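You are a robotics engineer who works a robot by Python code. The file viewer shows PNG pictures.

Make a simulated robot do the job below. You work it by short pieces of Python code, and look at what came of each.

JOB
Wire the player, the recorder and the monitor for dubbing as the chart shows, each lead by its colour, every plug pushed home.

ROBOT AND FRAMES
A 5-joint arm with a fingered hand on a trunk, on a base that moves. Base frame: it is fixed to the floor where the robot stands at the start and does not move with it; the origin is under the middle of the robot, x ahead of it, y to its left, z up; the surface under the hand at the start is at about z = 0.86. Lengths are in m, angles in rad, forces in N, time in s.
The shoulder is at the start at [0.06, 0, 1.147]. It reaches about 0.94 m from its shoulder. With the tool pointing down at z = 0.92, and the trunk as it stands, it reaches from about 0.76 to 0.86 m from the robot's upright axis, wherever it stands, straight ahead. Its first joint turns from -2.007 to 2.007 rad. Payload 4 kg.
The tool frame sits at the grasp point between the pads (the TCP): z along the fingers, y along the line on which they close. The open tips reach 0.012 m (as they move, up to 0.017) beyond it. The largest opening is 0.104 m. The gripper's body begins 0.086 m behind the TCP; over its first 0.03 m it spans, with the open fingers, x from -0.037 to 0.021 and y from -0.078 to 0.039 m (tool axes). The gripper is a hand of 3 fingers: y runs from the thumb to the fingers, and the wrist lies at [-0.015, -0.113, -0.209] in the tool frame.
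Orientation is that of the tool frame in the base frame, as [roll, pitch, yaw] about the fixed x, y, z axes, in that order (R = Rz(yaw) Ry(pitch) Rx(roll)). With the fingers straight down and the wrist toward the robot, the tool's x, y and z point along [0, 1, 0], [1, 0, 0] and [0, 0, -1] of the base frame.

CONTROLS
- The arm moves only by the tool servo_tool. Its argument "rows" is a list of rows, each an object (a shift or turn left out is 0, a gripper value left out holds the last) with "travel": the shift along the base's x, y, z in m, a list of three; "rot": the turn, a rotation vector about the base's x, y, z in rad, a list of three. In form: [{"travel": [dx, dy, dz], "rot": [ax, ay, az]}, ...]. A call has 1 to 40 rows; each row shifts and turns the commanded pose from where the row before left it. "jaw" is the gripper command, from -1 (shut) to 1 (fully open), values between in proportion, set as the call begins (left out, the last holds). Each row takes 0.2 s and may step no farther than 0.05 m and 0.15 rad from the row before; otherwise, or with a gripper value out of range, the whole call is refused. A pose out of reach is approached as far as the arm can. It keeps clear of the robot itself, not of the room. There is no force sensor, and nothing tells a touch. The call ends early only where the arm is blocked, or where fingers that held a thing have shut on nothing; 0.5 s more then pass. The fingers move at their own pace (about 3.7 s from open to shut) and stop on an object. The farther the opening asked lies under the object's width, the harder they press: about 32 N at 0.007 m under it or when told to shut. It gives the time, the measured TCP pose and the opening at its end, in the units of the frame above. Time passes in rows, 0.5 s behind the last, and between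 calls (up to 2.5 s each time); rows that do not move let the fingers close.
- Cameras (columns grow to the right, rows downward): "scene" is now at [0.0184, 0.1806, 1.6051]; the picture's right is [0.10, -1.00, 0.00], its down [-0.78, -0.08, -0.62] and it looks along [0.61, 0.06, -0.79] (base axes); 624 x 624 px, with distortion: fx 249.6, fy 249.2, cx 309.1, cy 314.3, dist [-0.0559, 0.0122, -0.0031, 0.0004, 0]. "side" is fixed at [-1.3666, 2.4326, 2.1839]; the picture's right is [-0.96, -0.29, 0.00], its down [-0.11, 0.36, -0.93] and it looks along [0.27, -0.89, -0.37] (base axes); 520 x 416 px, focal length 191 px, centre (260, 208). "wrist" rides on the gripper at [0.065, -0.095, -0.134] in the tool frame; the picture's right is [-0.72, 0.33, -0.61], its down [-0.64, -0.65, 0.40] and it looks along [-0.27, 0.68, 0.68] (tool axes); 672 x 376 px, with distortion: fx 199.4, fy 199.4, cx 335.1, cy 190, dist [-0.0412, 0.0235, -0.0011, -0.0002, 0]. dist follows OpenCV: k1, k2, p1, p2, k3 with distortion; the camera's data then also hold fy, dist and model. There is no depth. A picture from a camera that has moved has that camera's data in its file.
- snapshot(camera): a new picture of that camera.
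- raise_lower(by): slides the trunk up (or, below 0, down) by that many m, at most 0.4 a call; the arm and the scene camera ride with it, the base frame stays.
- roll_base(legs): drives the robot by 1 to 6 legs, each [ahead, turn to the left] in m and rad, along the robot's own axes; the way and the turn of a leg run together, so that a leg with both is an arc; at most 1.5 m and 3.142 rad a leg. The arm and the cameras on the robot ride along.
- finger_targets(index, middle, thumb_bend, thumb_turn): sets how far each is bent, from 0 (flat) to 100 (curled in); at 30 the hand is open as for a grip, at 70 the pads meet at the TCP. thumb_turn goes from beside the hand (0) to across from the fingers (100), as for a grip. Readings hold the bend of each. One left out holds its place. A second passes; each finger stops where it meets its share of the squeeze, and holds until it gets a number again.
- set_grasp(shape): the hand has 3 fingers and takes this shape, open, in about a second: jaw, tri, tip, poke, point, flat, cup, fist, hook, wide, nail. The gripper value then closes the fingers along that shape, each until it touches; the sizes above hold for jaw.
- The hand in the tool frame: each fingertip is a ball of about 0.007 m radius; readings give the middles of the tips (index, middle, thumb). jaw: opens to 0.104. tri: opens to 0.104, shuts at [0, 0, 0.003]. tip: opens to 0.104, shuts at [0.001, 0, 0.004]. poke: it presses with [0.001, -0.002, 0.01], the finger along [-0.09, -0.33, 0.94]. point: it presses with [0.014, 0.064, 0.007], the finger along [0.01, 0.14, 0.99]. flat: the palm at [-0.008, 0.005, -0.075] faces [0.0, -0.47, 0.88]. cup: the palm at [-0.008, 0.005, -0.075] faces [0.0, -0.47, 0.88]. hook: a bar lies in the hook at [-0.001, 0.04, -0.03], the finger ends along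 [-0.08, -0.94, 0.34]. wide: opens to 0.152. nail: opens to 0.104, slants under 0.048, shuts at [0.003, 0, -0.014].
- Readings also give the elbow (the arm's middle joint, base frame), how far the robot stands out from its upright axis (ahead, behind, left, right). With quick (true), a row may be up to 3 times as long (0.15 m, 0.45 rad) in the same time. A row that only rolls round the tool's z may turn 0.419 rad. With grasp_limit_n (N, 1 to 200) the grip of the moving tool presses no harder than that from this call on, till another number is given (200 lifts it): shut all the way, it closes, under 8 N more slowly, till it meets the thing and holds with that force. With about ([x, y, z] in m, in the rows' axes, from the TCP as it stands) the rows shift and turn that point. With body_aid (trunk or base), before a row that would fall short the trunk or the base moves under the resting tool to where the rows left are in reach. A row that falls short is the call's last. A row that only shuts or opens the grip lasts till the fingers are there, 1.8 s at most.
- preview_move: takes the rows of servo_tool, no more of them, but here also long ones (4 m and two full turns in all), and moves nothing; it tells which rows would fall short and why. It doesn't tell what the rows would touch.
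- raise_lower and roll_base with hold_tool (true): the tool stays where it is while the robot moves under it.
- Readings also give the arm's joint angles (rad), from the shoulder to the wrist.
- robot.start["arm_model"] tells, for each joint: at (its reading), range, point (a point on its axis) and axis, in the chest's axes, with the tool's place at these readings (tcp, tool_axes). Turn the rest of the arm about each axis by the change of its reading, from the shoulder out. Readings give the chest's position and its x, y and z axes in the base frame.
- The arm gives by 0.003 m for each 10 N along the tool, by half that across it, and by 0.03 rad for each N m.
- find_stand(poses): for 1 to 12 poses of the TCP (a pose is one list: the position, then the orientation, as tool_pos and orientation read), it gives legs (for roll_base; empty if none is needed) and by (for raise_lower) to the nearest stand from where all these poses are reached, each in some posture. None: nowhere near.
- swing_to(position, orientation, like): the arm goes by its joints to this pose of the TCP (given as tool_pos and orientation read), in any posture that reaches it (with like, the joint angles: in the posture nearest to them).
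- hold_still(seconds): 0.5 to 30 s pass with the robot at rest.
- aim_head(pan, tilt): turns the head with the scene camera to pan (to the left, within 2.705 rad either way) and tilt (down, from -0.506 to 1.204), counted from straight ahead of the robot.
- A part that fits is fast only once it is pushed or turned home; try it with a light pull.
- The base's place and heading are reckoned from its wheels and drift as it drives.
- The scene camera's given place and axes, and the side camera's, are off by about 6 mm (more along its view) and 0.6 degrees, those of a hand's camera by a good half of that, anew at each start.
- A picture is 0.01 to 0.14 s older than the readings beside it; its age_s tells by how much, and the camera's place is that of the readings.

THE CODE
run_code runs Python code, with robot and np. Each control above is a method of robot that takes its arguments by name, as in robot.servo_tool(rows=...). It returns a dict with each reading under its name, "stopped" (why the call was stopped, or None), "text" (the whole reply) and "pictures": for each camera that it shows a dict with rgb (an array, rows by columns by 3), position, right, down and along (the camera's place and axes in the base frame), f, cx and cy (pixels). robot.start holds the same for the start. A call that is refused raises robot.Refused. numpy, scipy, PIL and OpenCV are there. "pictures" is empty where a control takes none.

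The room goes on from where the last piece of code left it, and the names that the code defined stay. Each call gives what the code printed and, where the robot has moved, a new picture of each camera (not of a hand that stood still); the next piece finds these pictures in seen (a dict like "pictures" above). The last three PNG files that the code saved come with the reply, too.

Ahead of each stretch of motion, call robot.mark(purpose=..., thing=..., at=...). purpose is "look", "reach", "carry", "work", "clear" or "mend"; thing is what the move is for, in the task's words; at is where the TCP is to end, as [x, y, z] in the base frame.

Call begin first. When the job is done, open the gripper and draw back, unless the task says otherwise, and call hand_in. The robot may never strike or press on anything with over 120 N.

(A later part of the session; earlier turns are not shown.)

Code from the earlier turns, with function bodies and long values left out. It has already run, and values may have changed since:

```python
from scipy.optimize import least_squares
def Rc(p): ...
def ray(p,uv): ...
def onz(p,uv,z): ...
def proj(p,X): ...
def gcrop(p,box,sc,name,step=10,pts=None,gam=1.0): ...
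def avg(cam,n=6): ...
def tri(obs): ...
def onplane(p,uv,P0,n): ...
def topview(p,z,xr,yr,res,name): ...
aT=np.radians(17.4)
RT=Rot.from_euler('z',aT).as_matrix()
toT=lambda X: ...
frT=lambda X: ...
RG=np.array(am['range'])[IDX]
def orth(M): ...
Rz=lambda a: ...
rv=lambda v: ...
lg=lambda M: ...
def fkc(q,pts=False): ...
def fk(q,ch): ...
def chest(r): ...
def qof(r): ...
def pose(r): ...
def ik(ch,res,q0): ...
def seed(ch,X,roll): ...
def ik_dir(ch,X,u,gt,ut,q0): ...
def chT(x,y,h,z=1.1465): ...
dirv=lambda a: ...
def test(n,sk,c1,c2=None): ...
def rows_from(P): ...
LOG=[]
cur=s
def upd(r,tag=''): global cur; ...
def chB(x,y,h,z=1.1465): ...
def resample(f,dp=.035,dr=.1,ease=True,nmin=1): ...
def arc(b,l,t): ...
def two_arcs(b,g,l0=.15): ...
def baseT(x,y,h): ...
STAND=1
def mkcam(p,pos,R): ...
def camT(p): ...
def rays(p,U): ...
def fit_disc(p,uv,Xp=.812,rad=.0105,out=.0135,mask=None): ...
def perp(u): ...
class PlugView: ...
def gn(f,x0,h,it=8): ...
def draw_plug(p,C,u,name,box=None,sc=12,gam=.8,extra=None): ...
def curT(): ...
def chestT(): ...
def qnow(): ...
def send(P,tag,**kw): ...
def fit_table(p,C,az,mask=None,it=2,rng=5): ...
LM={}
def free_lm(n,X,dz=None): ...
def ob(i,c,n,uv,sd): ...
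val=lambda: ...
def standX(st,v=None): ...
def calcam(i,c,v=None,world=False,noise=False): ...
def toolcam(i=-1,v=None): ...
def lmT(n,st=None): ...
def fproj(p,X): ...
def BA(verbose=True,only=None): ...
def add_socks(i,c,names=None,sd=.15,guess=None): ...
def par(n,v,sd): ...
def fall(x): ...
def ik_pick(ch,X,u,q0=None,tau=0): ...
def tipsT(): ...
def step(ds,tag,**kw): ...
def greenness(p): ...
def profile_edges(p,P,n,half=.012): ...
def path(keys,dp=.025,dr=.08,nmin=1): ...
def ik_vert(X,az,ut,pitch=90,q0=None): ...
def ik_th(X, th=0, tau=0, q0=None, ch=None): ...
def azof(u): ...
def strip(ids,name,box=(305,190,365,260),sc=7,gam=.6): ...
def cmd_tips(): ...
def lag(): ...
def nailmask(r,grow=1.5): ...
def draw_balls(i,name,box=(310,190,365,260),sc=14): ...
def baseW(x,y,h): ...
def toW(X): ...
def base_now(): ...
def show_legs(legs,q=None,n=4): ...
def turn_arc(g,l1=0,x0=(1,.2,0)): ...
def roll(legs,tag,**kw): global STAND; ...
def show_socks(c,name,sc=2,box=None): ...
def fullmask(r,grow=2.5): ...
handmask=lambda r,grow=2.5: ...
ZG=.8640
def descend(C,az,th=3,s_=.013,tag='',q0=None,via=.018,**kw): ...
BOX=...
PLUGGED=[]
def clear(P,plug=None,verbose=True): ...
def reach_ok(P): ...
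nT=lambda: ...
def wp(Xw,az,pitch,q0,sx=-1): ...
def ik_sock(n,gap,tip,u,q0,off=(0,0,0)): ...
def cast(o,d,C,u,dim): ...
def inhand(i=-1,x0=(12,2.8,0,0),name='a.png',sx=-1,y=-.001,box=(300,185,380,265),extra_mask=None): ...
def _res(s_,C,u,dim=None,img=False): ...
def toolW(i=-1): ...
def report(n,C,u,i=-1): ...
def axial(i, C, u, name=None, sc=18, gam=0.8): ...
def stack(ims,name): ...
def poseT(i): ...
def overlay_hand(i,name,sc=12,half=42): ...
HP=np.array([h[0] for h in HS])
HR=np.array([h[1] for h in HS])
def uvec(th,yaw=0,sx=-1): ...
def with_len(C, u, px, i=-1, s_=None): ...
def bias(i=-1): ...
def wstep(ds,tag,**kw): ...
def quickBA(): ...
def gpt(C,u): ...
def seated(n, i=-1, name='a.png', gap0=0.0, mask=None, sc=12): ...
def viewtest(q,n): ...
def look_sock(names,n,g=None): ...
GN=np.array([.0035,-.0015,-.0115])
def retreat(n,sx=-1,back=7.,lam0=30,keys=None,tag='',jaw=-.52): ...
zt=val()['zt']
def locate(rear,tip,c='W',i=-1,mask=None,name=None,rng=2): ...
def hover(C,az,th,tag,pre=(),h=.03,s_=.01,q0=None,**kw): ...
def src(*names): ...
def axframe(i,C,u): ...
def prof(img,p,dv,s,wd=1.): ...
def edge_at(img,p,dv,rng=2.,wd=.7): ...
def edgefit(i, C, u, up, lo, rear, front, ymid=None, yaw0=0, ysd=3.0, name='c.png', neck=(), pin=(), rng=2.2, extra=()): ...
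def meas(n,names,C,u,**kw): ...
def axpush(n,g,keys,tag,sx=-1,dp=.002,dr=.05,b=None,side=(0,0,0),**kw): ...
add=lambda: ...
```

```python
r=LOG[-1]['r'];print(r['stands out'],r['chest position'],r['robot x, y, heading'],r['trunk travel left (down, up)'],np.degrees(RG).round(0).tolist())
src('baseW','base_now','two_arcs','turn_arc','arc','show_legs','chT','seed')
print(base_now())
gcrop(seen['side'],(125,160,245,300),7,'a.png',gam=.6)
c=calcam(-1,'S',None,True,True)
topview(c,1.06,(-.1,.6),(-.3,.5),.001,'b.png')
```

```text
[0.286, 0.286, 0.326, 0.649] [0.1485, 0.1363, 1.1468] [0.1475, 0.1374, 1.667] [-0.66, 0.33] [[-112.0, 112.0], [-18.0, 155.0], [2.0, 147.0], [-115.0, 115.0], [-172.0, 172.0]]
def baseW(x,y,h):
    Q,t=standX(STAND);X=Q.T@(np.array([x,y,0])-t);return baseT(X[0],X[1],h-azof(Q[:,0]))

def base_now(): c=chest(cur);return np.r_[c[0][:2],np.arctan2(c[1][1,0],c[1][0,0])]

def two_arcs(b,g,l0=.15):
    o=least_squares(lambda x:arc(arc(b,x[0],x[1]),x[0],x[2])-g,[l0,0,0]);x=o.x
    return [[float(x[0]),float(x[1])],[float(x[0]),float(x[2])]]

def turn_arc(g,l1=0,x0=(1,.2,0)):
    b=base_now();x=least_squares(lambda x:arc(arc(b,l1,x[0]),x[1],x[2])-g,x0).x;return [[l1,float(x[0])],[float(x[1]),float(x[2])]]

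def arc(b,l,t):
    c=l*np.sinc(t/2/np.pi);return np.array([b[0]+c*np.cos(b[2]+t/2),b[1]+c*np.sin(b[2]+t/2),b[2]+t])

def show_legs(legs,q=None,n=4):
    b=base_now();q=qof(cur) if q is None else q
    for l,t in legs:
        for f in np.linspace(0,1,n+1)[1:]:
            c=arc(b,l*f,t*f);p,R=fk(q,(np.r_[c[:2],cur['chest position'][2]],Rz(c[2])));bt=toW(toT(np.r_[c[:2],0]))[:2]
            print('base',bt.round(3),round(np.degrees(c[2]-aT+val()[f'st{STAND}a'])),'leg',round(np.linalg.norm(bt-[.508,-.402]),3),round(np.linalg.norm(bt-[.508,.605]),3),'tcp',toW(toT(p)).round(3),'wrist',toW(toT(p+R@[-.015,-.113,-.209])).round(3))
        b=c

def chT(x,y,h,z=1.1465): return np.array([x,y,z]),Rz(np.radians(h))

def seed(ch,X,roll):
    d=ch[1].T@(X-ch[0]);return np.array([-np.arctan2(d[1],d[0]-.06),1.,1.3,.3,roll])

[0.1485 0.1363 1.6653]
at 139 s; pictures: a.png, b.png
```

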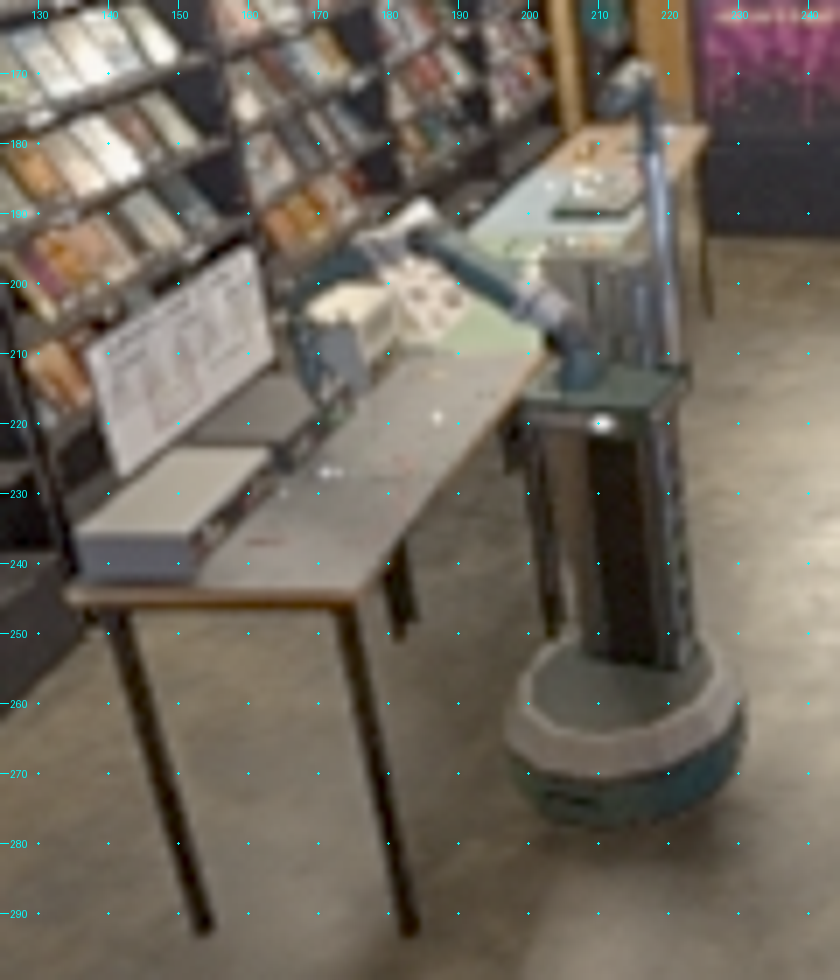

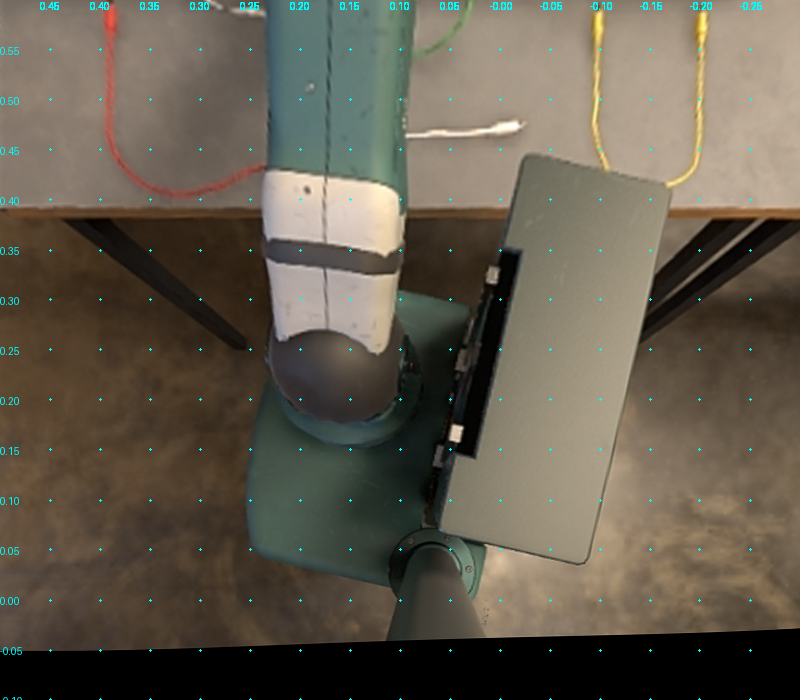

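```python
w=calcam(-1,'W',None,True,True)
A=onz(w,[163,303],zt+.006);B=onz(w,[196,318],zt+.006);Cy1,azy1=fit_table(w,A,azof(B-A),None,rng=3);draw_plug(w,Cy1,dirv(azy1),'a.png')
A=onz(w,[142,141],zt+.006);B=onz(w,[121,173],zt+.006);Cw2,azw2=fit_table(w,A,azof(B-A),None,rng=3)
b0=base_now();bw=np.r_[toW(toT(np.r_[b0[:2],0]))[:2],b0[2]-aT+val()[f'st{STAND}a']];print(bw,np.degrees(bw[2]))
X1=Cy1+dirv(azy1)*.01;X1[2]=ZG;S=LM['pV'](val());ex=np.array([1.,0,0])
for x,y,h in((.33,.34,25),(.33,.34,40),(.35,.325,40),(.37,.315,32),(.40,.30,18),(.30,.36,45),(.25,.42,45)):
  for z in(1.1465,):
    ch=chT(x,y,h,z);q,er=ik_th(X1,-6,-.01,ch=ch);R=fk(q,ch)[1]
    print((x,y,h),'leg',round(np.hypot(.508-x,.605-y),3),'chord',round(azof(np.array([x-bw[0],y-bw[1],0]))),'pick',np.degrees(q).round(0),round(er,4),'line',round(azof(R[:,0]),1))
    for gap,lam in((.05,0),(.02,20),(.04,36)):
        q,er=ik_dir(ch,S-ex*gap,ex,GN,uvec(lam,0,1),seed(ch,S,1.57));print('     ',lam,np.degrees(q).round(0),round(er,4),'ytilt',np.degrees(np.arcsin(fk(q,ch)[1][2,1])).round(1))
```

```text
plug [ 0.7289 -0.1568  0.8653] 2.1 [0.0525 0.0388 0.0961] 6.79
plug [ 0.6011 -0.0204  0.8653] -82.0 [0.0245 0.0309 0.0549] 7.1
[0.2107 0.0877 1.3426] 76.92794119787571
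(0.33, 0.34, 25) leg 0.319 chord 65 pick [83. 50. 96. -4. 10.] 0.0 line 24.3
      0 [ 35.  27. 129.  24.  80.] 0.0 ytilt -37.0
      20 [ 34.  26. 136.   2.  93.] 0.0 ytilt -36.3
      36 [ 33.  26. 147. -22. 104.] 0.0009 ytilt -38.5
(0.33, 0.34, 40) leg 0.319 chord 65 pick [98. 52. 92. -2. 10.] 0.0 line 24.4
      0 [ 52.  28. 127.  25.  78.] 0.0 ytilt -37.0
      20 [ 50.  27. 134.   3.  92.] 0.0 ytilt -35.8
      36 [ 50.  27. 145. -21. 102.] 0.0 ytilt -37.5
(0.35, 0.325, 40) leg 0.322 chord 60 pick [99. 49. 98. -5. 10.] 0.0 line 23.5
      0 [ 50.  26. 131.  23.  80.] 0.0 ytilt -37.0
      20 [ 49.  25. 138.   1.  93.] 0.0 ytilt -36.3
      36 [ 48.  26. 147. -21. 104.] 0.011 ytilt -38.6
(0.37, 0.315, 32) leg 0.321 chord 55 pick [ 92.  47. 105.  -9.  10.] 0.0 line 22.3
      0 [ 40.  23. 136.  21.  82.] 0.0 ytilt -37.0
      20 [ 39.  23. 143.  -2.  96.] 0.0 ytilt -36.9
      36 [ 38.  26. 147. -19. 107.] 0.0337 ytilt -39.9
(0.4, 0.3, 18) leg 0.324 chord 48 pick [ 80.  43. 114. -15.  10.] 0.0 line 20.5
      0 [ 21.  20. 143.  17.  87.] 0.0 ytilt -37.0
      20 [ 20.  21. 147.  -3. 100.] 0.0121 ytilt -38.1
      36 [ 19.  27. 147. -15. 112.] 0.0656 ytilt -41.9
(0.3, 0.36, 45) leg 0.321 chord 72 pick [102.  57.  82.   3.  10.] 0.0 line 25.7
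      0 [ 59.  32. 119.  29.  76.] 0.0 ytilt -37.0
      20 [ 58.  30. 127.   7.  89.] 0.0 ytilt -35.1
      36 [ 58.  29. 139. -17.  99.] 0.0 ytilt -36.1
(0.25, 0.42, 45) leg 0.317 chord 83 pick [101.  69.  55.  17.  10.] 0.0 line 26.3
      0 [ 64.  39. 105.  36.  71.] 0.0 ytilt -37.0
      20 [ 63.  36. 114.  13.  84.] 0.0 ytilt -33.4
      36 [ 63.  34. 127. -11.  93.] 0.0 ytilt -32.8
at 139 s; pictures: a.png
```

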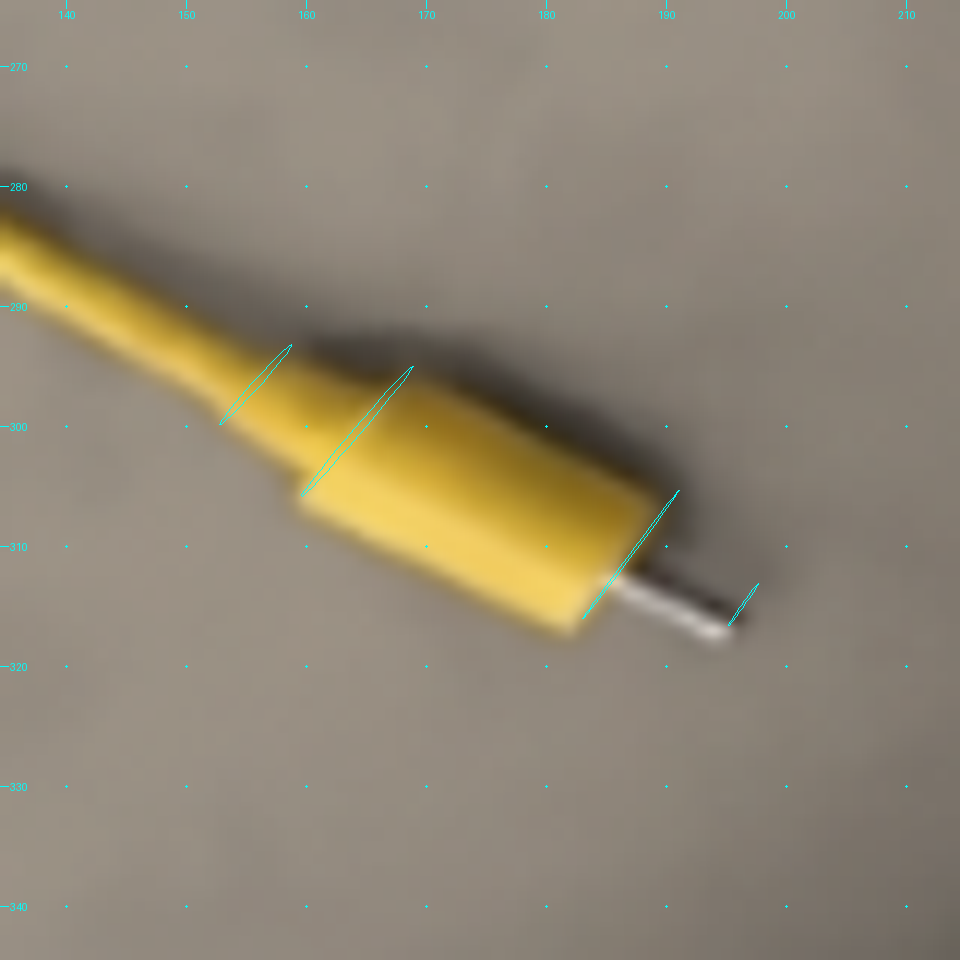

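```python
print(HP.round(3).tolist(),HR.tolist(),BOX)
def line_arc(g,x0=(.15,.1)):
    b=base_now();t=(g[2]-b[2]+np.pi)%(2*np.pi)-np.pi;x=least_squares(lambda x:(arc(arc(b,x[0],0),x[1],t)-g)[:2],x0).x;return [[float(x[0]),0.],[float(x[1]),float(t)]]
legs=line_arc(baseW(.305,.345,38));print(legs)
ch=chT(.305,.345,38);qr,er=ik_th(np.array([.695,-.085,1.0]),0,-.01,ch=ch);print(np.degrees(qr),er)
P=path([qr],dp=.03,dr=.14);print(len(P),clear(P),reach_ok(P));show_legs(legs,qr)
def sweep(legs,q,n=8):
    b=base_now();P=[]
    for l,t in legs:
        for f in np.linspace(0,1,n+1)[1:]:
            c=arc(b,l*f,t*f);p,R=fk(q,(np.r_[c[:2],cur['chest position'][2]],Rz(c[2])));P.append((toT(p),RT.T@R))
        b=c
    return clear(P)
print(sweep(legs,qr))
```

```text
[[0.004, 0.009, -0.013], [0.005, 0.021, -0.022], [0.007, 0.032, -0.038], [0.011, 0.029, -0.064], [-0.009, 0.002, -0.036], [-0.01, 0.022, -0.028], [-0.009, 0.028, -0.062], [0.003, -0.013, -0.015], [0.003, -0.035, -0.025], [0.0, -0.039, -0.05], [0.068, -0.1, -0.142], [-0.02, 0.024, -0.073], [-0.02, 0.012, -0.07], [-0.02, -0.005, -0.083], [-0.02, -0.03, -0.1], [0.015, 0.024, -0.073], [0.015, 0.012, -0.07], [0.015, -0.005, -0.083], [0.015, -0.03, -0.1], [-0.015, -0.114, -0.209], [-0.015, -0.089, -0.177], [-0.015, -0.068, -0.149], [-0.015, -0.056, -0.133]] [0.007, 0.009, 0.01, 0.011, 0.009, 0.0095, 0.011, 0.008, 0.011, 0.012, 0.025, 0.008, 0.008, 0.008, 0.008, 0.008, 0.008, 0.008, 0.008, 0.05, 0.04, 0.035, 0.028] {'player': ([0.814, 0.297, 0.85], [1.03, 0.625, 0.956]), 'rec': ([0.814, -0.098, 0.85], [1.03, 0.236, 0.956]), 'mon': ([0.814, -0.398, 0.85], [1.03, -0.174, 1.058]), 'table': ([0.49, -2, 0.8], [1.2, 0.654, 0.8595])}
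[[0.17675098933374833, 0.0], [0.10294260354018735, -0.6794207449256766]]
[ 93.5389  27.878  108.2469   6.3044  -0.0028] 2.1323089797243218e-10
clear {'rec': (11, 0, 5)}
18 0.01061599130907693 True
base [0.221 0.131] 77 leg 0.605 0.554 tcp [0.794 0.038 0.992] wrist [0.68  0.056 1.199]
base [0.231 0.174] 77 leg 0.639 0.513 tcp [0.804 0.081 0.992] wrist [0.69  0.099 1.199]
base [0.241 0.217] 77 leg 0.674 0.471 tcp [0.814 0.124 0.992] wrist [0.7   0.142 1.199]
base [0.251 0.26 ] 77 leg 0.71 0.43 tcp [0.824 0.167 0.992] wrist [0.71  0.185 1.199]
base [0.259 0.284] 67 leg 0.73 0.406 tcp [0.808 0.096 0.992] wrist [0.699 0.133 1.199]
base [0.271 0.307] 57 leg 0.748 0.381 tcp [0.78  0.028 0.992] wrist [0.679 0.084 1.199]
base [0.286 0.328] 48 leg 0.762 0.355 tcp [ 0.742 -0.033  0.992] wrist [0.651 0.039 1.199]
base [0.305 0.345] 38 leg 0.774 0.33 tcp [ 0.693 -0.088  0.992] wrist [ 0.615 -0.001  1.199]
clear {'rec': (42, 3, 0)}
0.04169978318500512
at 139 s; pictures: scene, wrist, side
```

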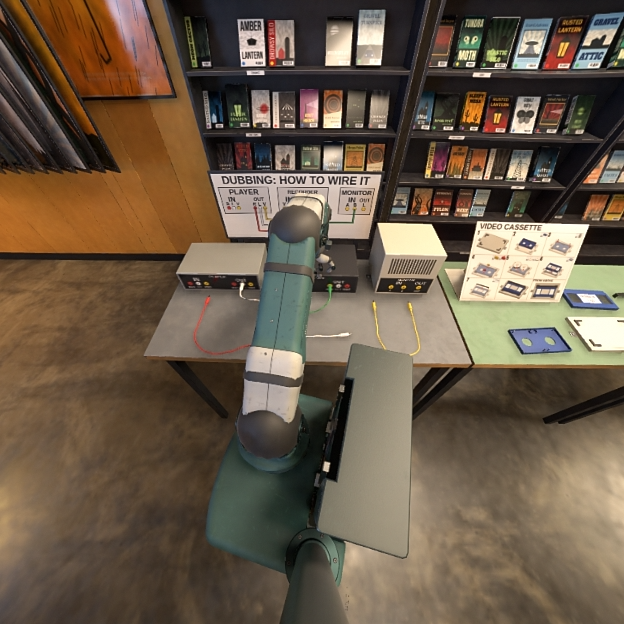

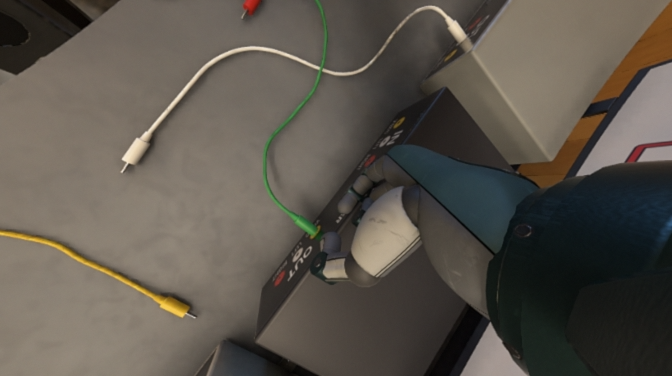

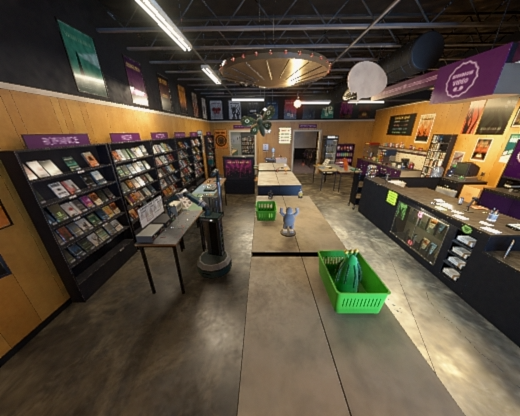

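```python
robot.mark(purpose='reach',thing='yellow lead, first plug',at=frT(lmT([.739,-.157,.856])).tolist())
send(P,'y1 turn',jaw=-.38)
roll(legs,'roll B')
show_socks('W','a.png');show_socks('S','b.png')
```

```text
Traceback (most recent call last):
  File "code88", line 3, in <module>
    send(P,'y1 turn',jaw=-.38)
    ~~~~^^^^^^^^^^^^^^^^^^^^^^
  File "code10", line 68, in send
    e=upd(robot.servo_tool(rows=rows,**kw),tag);p,R=curT();e['goal']=P[-1]
          ~~~~~~~~~~~~~~~~^^^^^^^^^^^^^^^^
Refused: row 7 steps farther than a row can; nothing moved
at 139 s; pictures: scene, wrist, side
```

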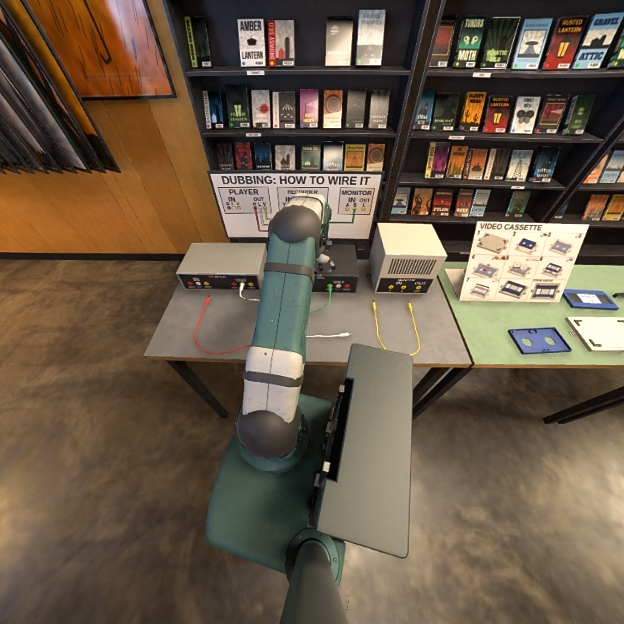

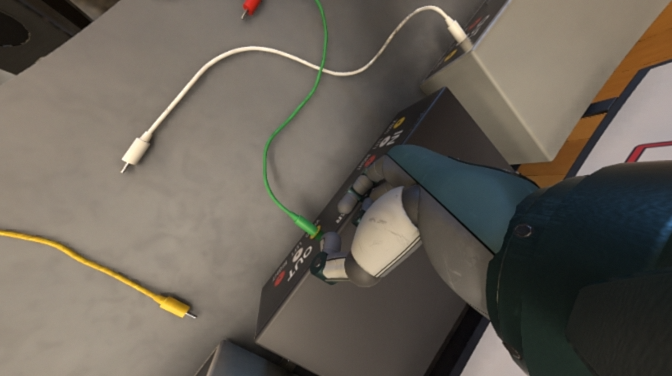

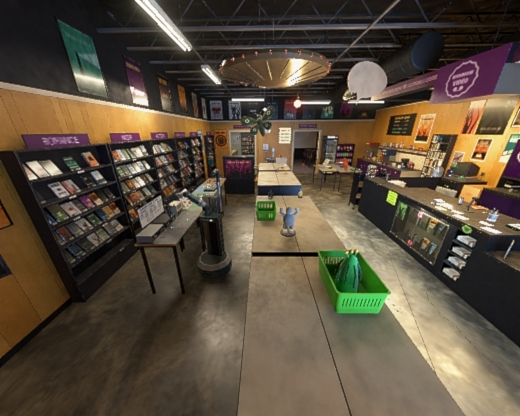

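```python
P=path([qr],dp=.03,dr=.12)
send(P,'y1 turn',jaw=-.38)
roll(legs,'roll B')
show_socks('W','a.png');show_socks('S','b.png')
```

```text
y1 turn t 143.1 stop None tcp [0.7196, 0.2319, 0.9889] w 0.0314 tips [[0.0018, 0.0222, -0.0139], [-0.0078, -0.0028, -0.0477], [0.0021, -0.0236, -0.015]] bend [70.0, 93.0, 50.0, 100.0] q [ 93.6  28.1 108.1   6.7   0.2] base [0.1475, 0.1374, 1.667] chz 1.1468
  n 19 T [0.7545 0.0047 0.9888] err mm [-3.35  1.06 -2.85] deg [ 0.31  0.26 -0.09]
roll B t 146.3 stop None tcp [0.6555, 0.114, 0.9893] w 0.0314 tips [[0.0018, 0.0222, -0.0139], [-0.0078, -0.0028, -0.0477], [0.0021, -0.0236, -0.015]] bend [70.0, 93.0, 50.0, 100.0] q [ 93.6  28.1 108.1   6.7   0.1] base [0.1523, 0.4046, 0.967] chz 1.1478
W {'oV': [131.2, 165.9], 'oL': [177.1, 162.5], 'oR': [212.7, 159.7], 'mA': [320.5, 151.3], 'mB': [338.8, 149.9], 'mO': [356.7, 148.5]}
S {'pR': [201.1, 334.7], 'pL': [210.2, 329.7], 'pV': [219.1, 324.8], 'iR': [148.4, 363.7], 'iL': [158.8, 358.0], 'iV': [168.9, 352.4], 'rV': [252.4, 306.6], 'rL': [260.2, 302.3], 'rR': [267.8, 298.2], 'oV': [292.1, 285.0], 'oL': [298.9, 281.2], 'oR': [305.6, 277.6], 'mA': [337.4, 260.4], 'mB': [345.7, 255.9], 'mO': [355.3, 250.7]}
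at 146 s; pictures: scene, wrist, side, a.png, b.png
```

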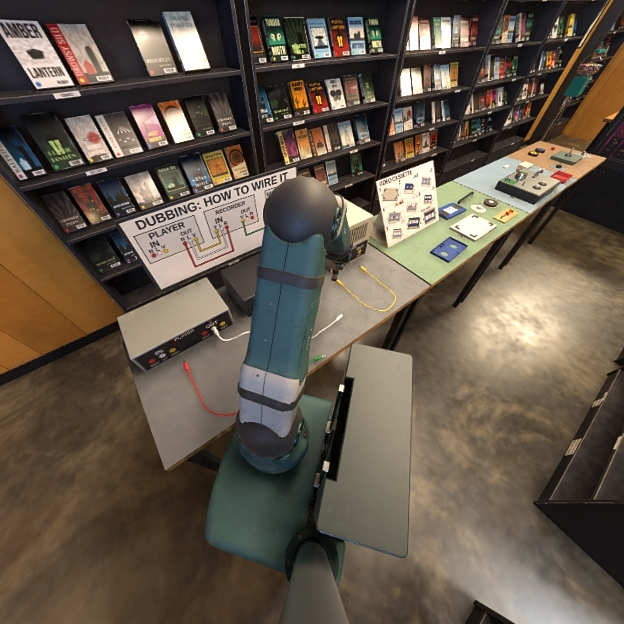

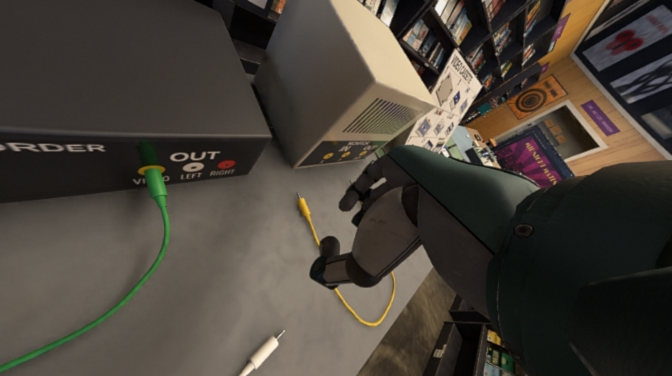

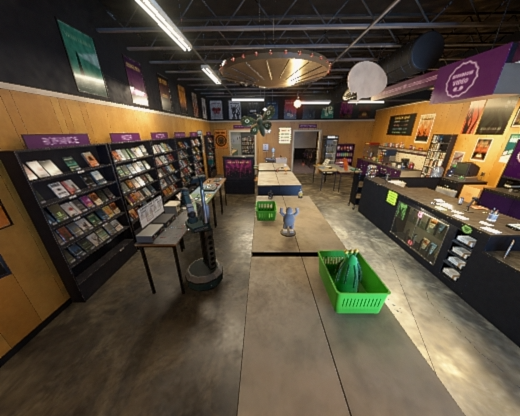

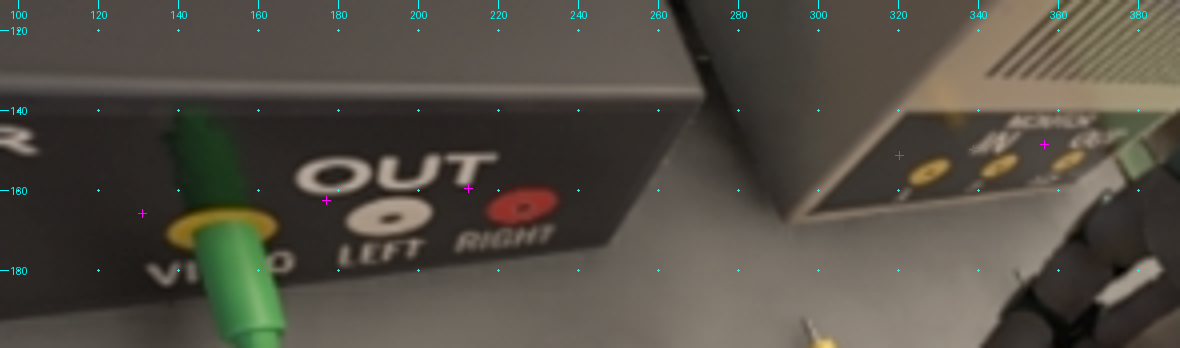

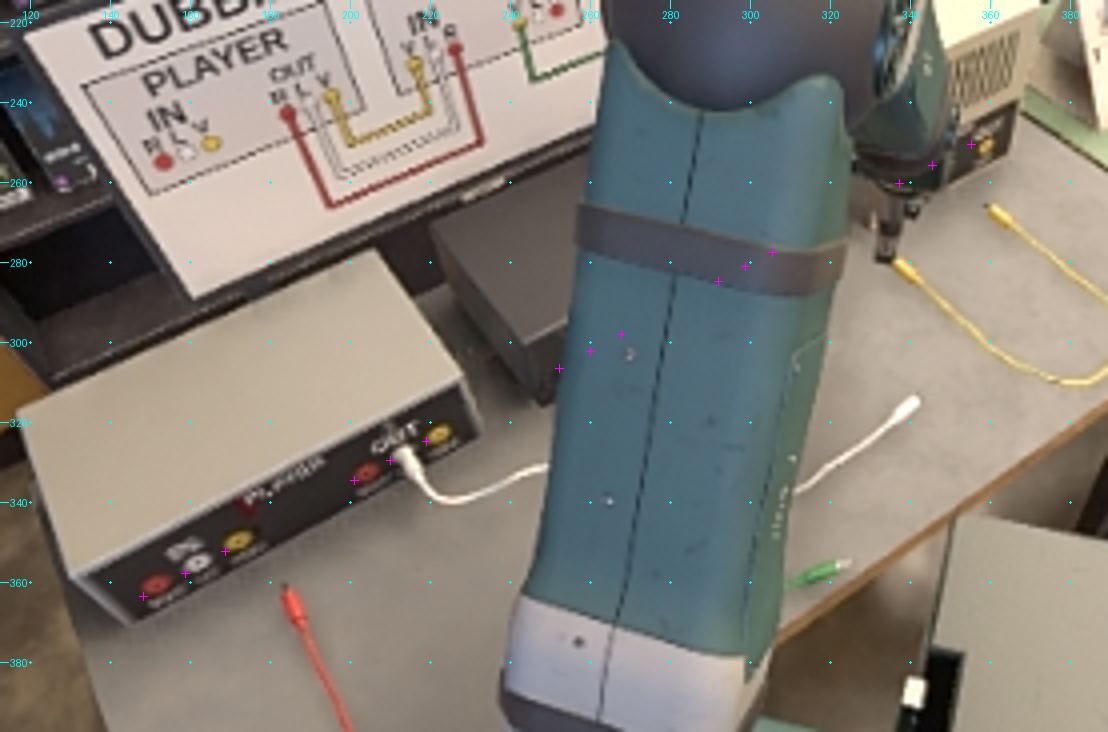

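```python
add_socks(-1,'W',['oL','oR','mA','mB','mO'],.2,dict(oL=(192.6,166.7),oR=(226,164.2),mA=(327.7,155.4),mB=(345.4,154),mO=(362.5,152.6)))
add_socks(-1,'S',['pR','pV','iR','iL','iV','mO'],.25,dict(pR=(204.3,332.5),pV=(222.3,322.8),iR=(151.8,360.4),iL=(162,355),iV=(172.2,349.6),mO=(358.8,251)))
BA(1)
C,az=locate([307.5,215],[296.5,192],name='a.png',rng=3);print(toW(C),az-azof(nT()),Cy1)
topview(calcam(-1,'S',None,True,True),zt+.003,(.47,.85),(-.45,.6),.0008,'c.png')
```

```text
note 62 W oL [192.6 166.7] [193.2 166.8] [10.51  0.64  8.78]
  note 62 S pV [222.3 322.8] [222.3 323.1] [9.29 0.37 8.65]
62 W {'oL': [0.0, -0.0], 'oR': [-0.0, -0.1], 'mA': [-0.0, 0.0], 'mB': [-0.1, 0.1], 'mO': [-0.0, 0.0]}
62 S {'pR': [0.1, 0.0], 'pV': [-0.0, 0.0], 'iR': [0.0, 0.0], 'iL': [0.0, 0.0], 'iV': [0.0, 0.0], 'mO': [-0.0, -0.1]}
tips [[1.3, 0.6], [-0.3, 0.4], [1.2, -1.0], [0.4, 0.3], [1.5, 0.3], [1.0, 1.3], [0.3, 1.5], [1.1, 1.5], [1.7, 1.5]]
cost 502.3 498 | dW0 0.4±0.2, wW0 6.0±0.7, dW1 0.7±0.2, wW1 -2.4±0.6, dW2 -6.2±0.2, wW2 8.9±0.5, zt 859.3±0.8, zs 899.7±0.2, dXr -0.0±0.2, dXm 0.1±0.5, sp 34.0±0.0, YrL 162.8±0.1, YoL -19.1±0.2, dXf 1.1±0.7, st4x 33.2±0.5, st4y 3.3±0.4, st4a -1.5±1.6
hand-picked [ 0.6954 -0.1625  0.8653] 0.0422 2.7
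plug [ 0.6964 -0.1603  0.8653] 0.9 [0.0528 0.051  0.1061] 3.85
[ 0.7291 -0.157   0.8653] 0.8025189889412212 [ 0.7289 -0.1568  0.8653]
at 146 s; pictures: a.png, c.png
```

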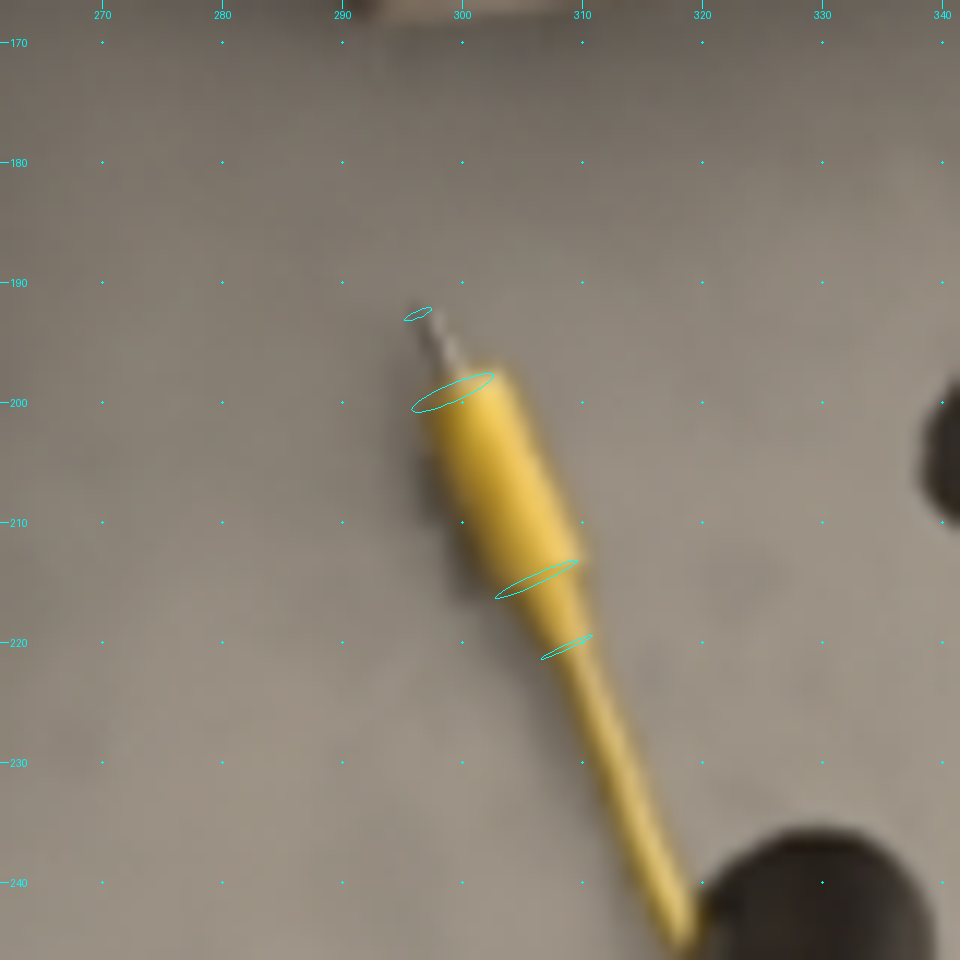

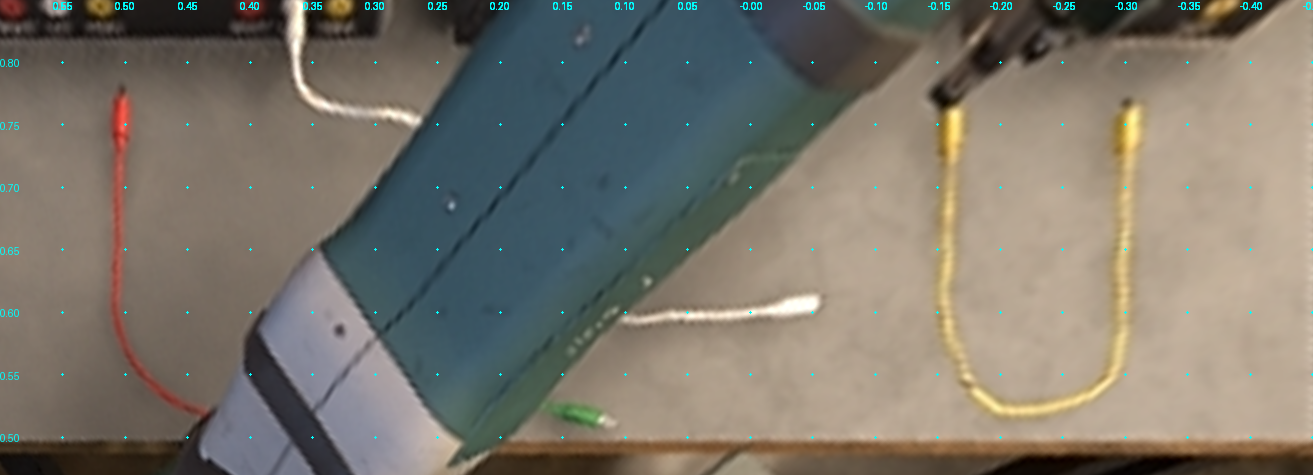

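```python
C=C+[0,-.0007,0];az=.6
hover(C,az,-8,'y1 hover',h=.028,s_=.011,q0=qnow())
w=calcam(-1,'W');draw_plug(w,C,dirv(az),'a.png');print(lag())
```

```text
[94.6016 50.8643 88.8154  2.0204 12.9925] nail line -156.8 plug 0.6
clear {'mon': (51, 6, 3), 'table': (30, 6, 0)}
y1 hover t 148.1 stop None tcp [0.7234, 0.0573, 0.8816] w 0.0314 tips [[0.0018, 0.0222, -0.0139], [-0.0078, -0.0028, -0.0477], [0.0021, -0.0236, -0.015]] bend [70.0, 93.0, 50.0, 100.0] q [94.4 51.1 88.6  2.1 13.3] base [0.1522, 0.4044, 0.967] chz 1.1478
  n 6 T [ 0.7062 -0.1625  0.8822] err mm [ 0.22  0.23 -0.74] deg [-0.02 -0.19  0.17]
[-0.55  0.27 -0.14]
at 148 s; pictures: scene, wrist, side, a.png
```

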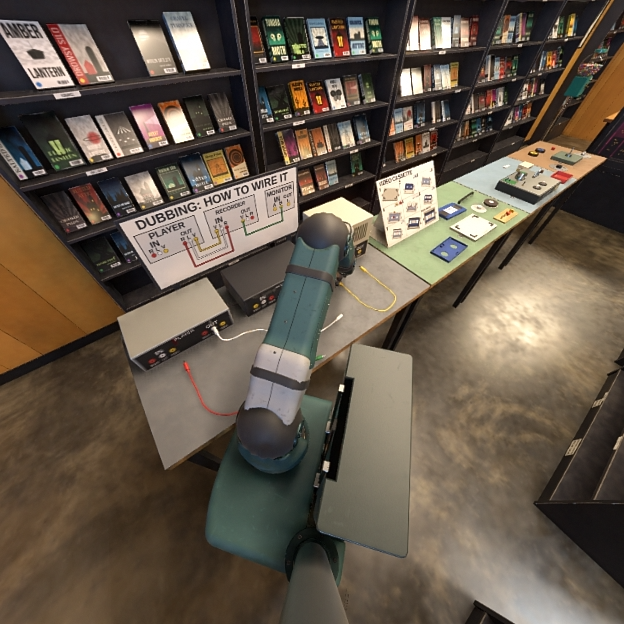

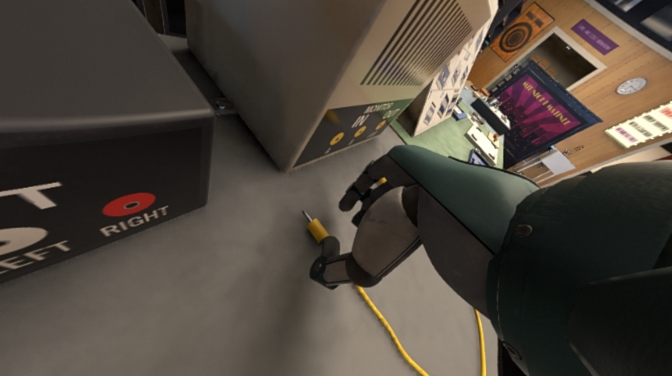

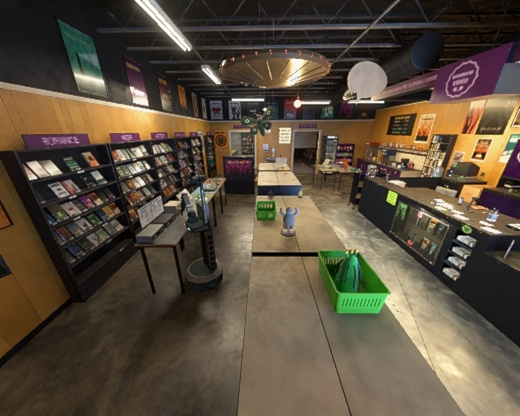

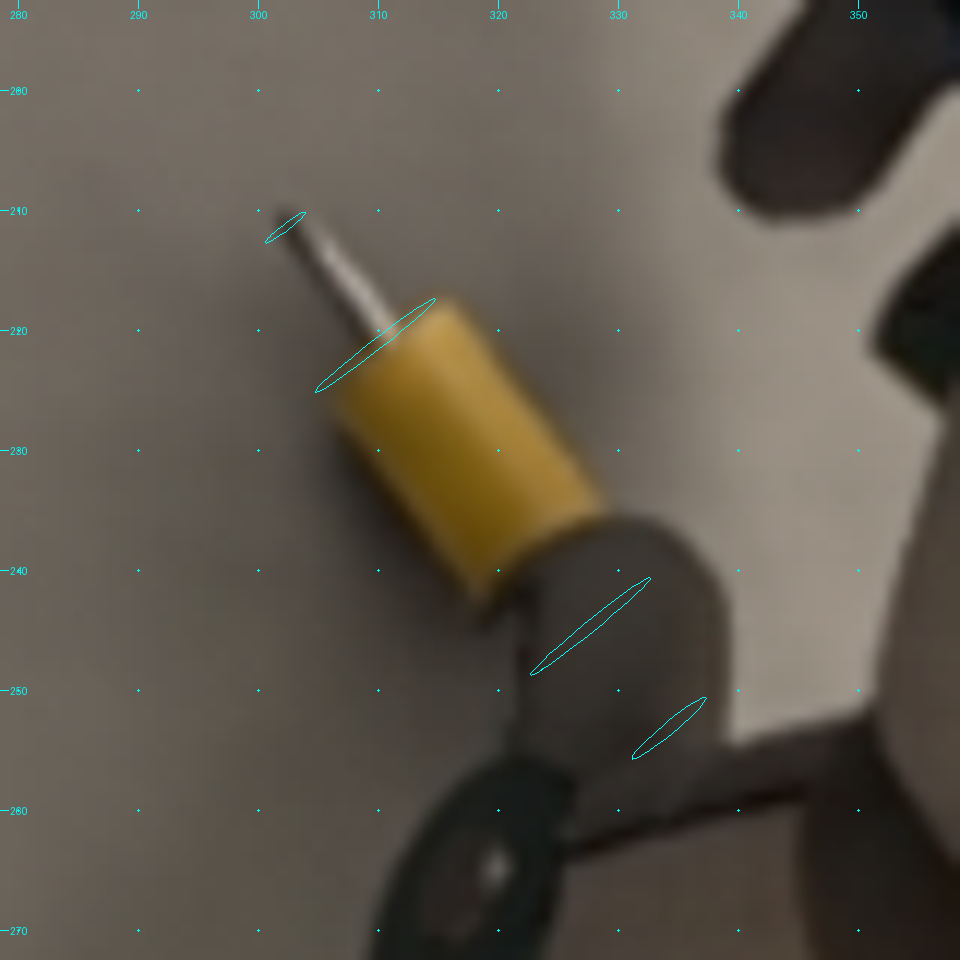

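```python
add_socks(-1,'W',['oR','mA','mB','mO'],.25)
C=C+[0,-.0004,0]
descend(C,az,th=-8,s_=.0112,tag='y1 down')
w=calcam(-1,'W');draw_plug(w,C,dirv(az),'a.png');print(C)
```

```text
[94.6126 54.347  87.6654 -0.3073 12.9735] nail line -156.71136362886912 plug 0.6
y1 down t 149.2 stop None tcp [0.7234, 0.0562, 0.8547] w 0.0314 tips [[0.0018, 0.0222, -0.0139], [-0.0078, -0.0028, -0.0477], [0.0021, -0.0236, -0.015]] bend [70.0, 93.0, 50.0, 100.0] q [94.4 54.3 87.6 -0.1 13.2] base [0.1522, 0.4044, 0.967] chz 1.1478
  n 3 T [ 0.7055 -0.1612  0.8538] err mm [-0.63  1.92 -1.15] deg [ 0.09 -0.17  0.08]
[[ 0.7141 -0.1816  0.868 ]
 [ 0.6961 -0.1394  0.8687]] lag [-1.04  2.32 -1.14]
[ 0.6964 -0.1614  0.8653]
at 149 s; pictures: scene, wrist, side, a.png
```

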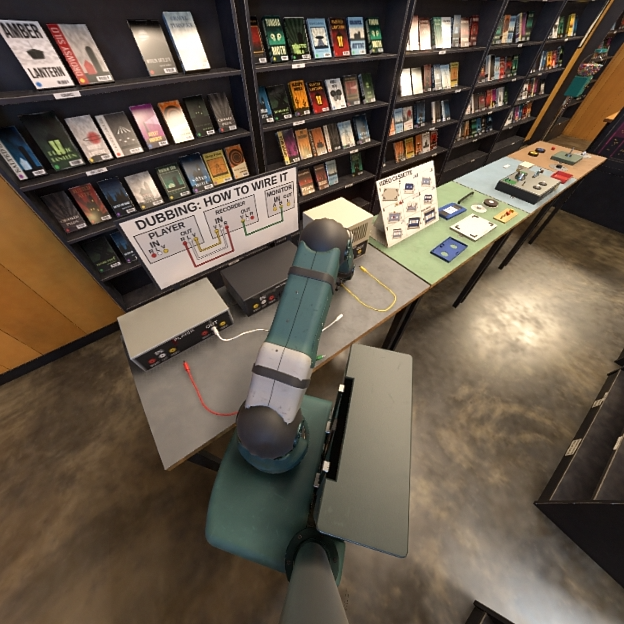

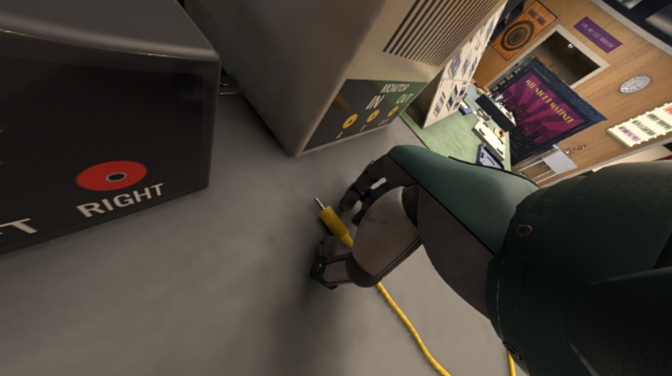

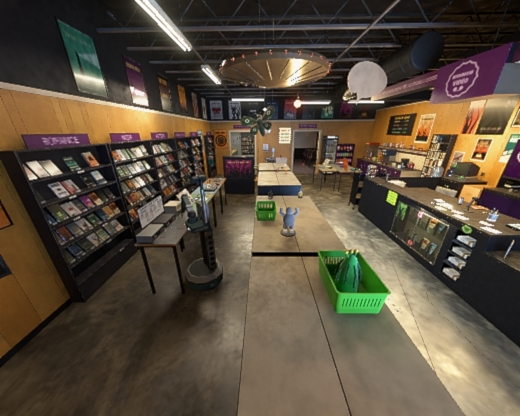

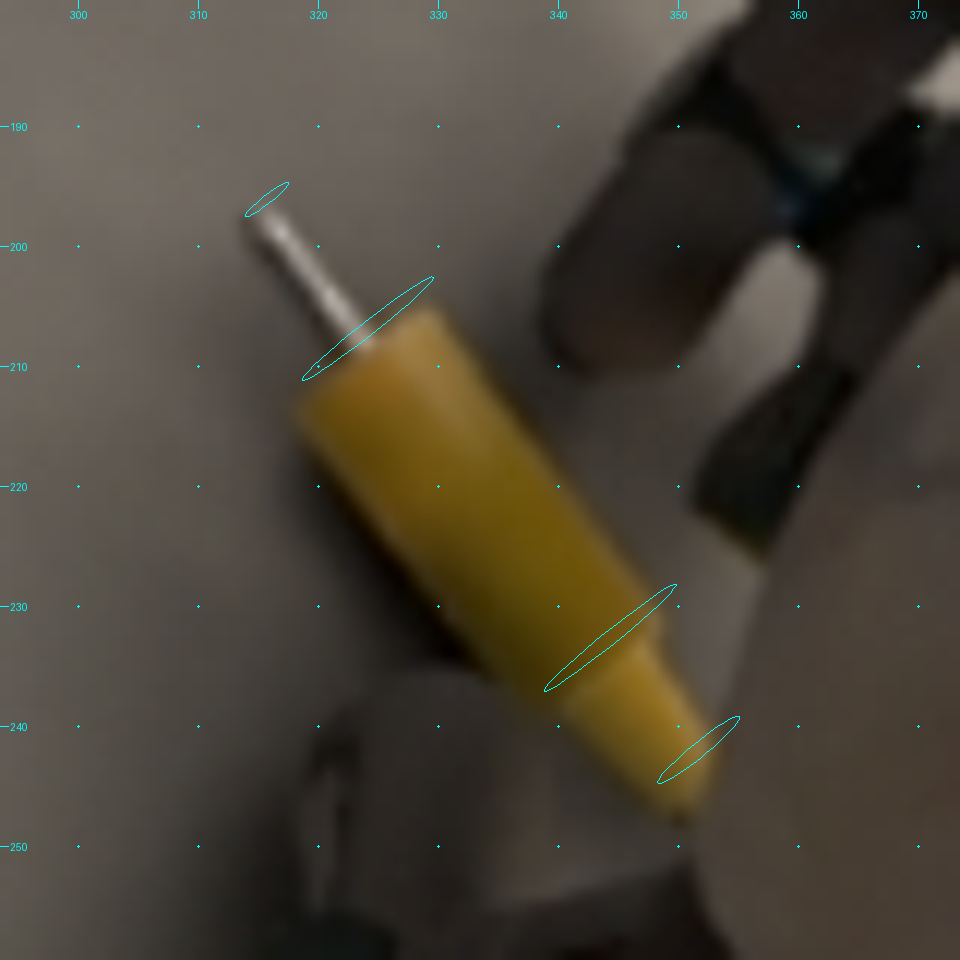

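```python
step([[0,0,-1.2]]+[[0,0,0]]*6,'y1 shut',jaw=-1,grasp_limit_n=5);print(lag())
Ch,uh=inhand(x0=(11,0,8,0),sx=1)
```

```text
y1 shut t 151.1 stop None tcp [0.7234, 0.0571, 0.8542] w 0.0067 tips [[0.0028, 0.0094, -0.014], [-0.0081, -0.0025, -0.0538], [0.0028, -0.0131, -0.0148]] bend [75.0, 98.0, 50.0, 100.0] q [94.4 54.5 87.4 -0.1 13.3] base [0.1522, 0.4044, 0.967] chz 1.1479
  T [ 0.7065 -0.1633  0.8541] moved mm [ 1.01 -2.04  0.36] deg [-0.09 -0.07  0.03]
[-0.01 -0.21  0.38]
inhand [10.99  2.54  8.21  4.69] yaw0 -0.0 rms 6.9 C [-0.0073 -0.0019 -0.0107] u [0.9864 0.0818 0.1424] tip [ 0.0321  0.0014 -0.005 ]
at 151 s; pictures: scene, wrist, side, a.png
```

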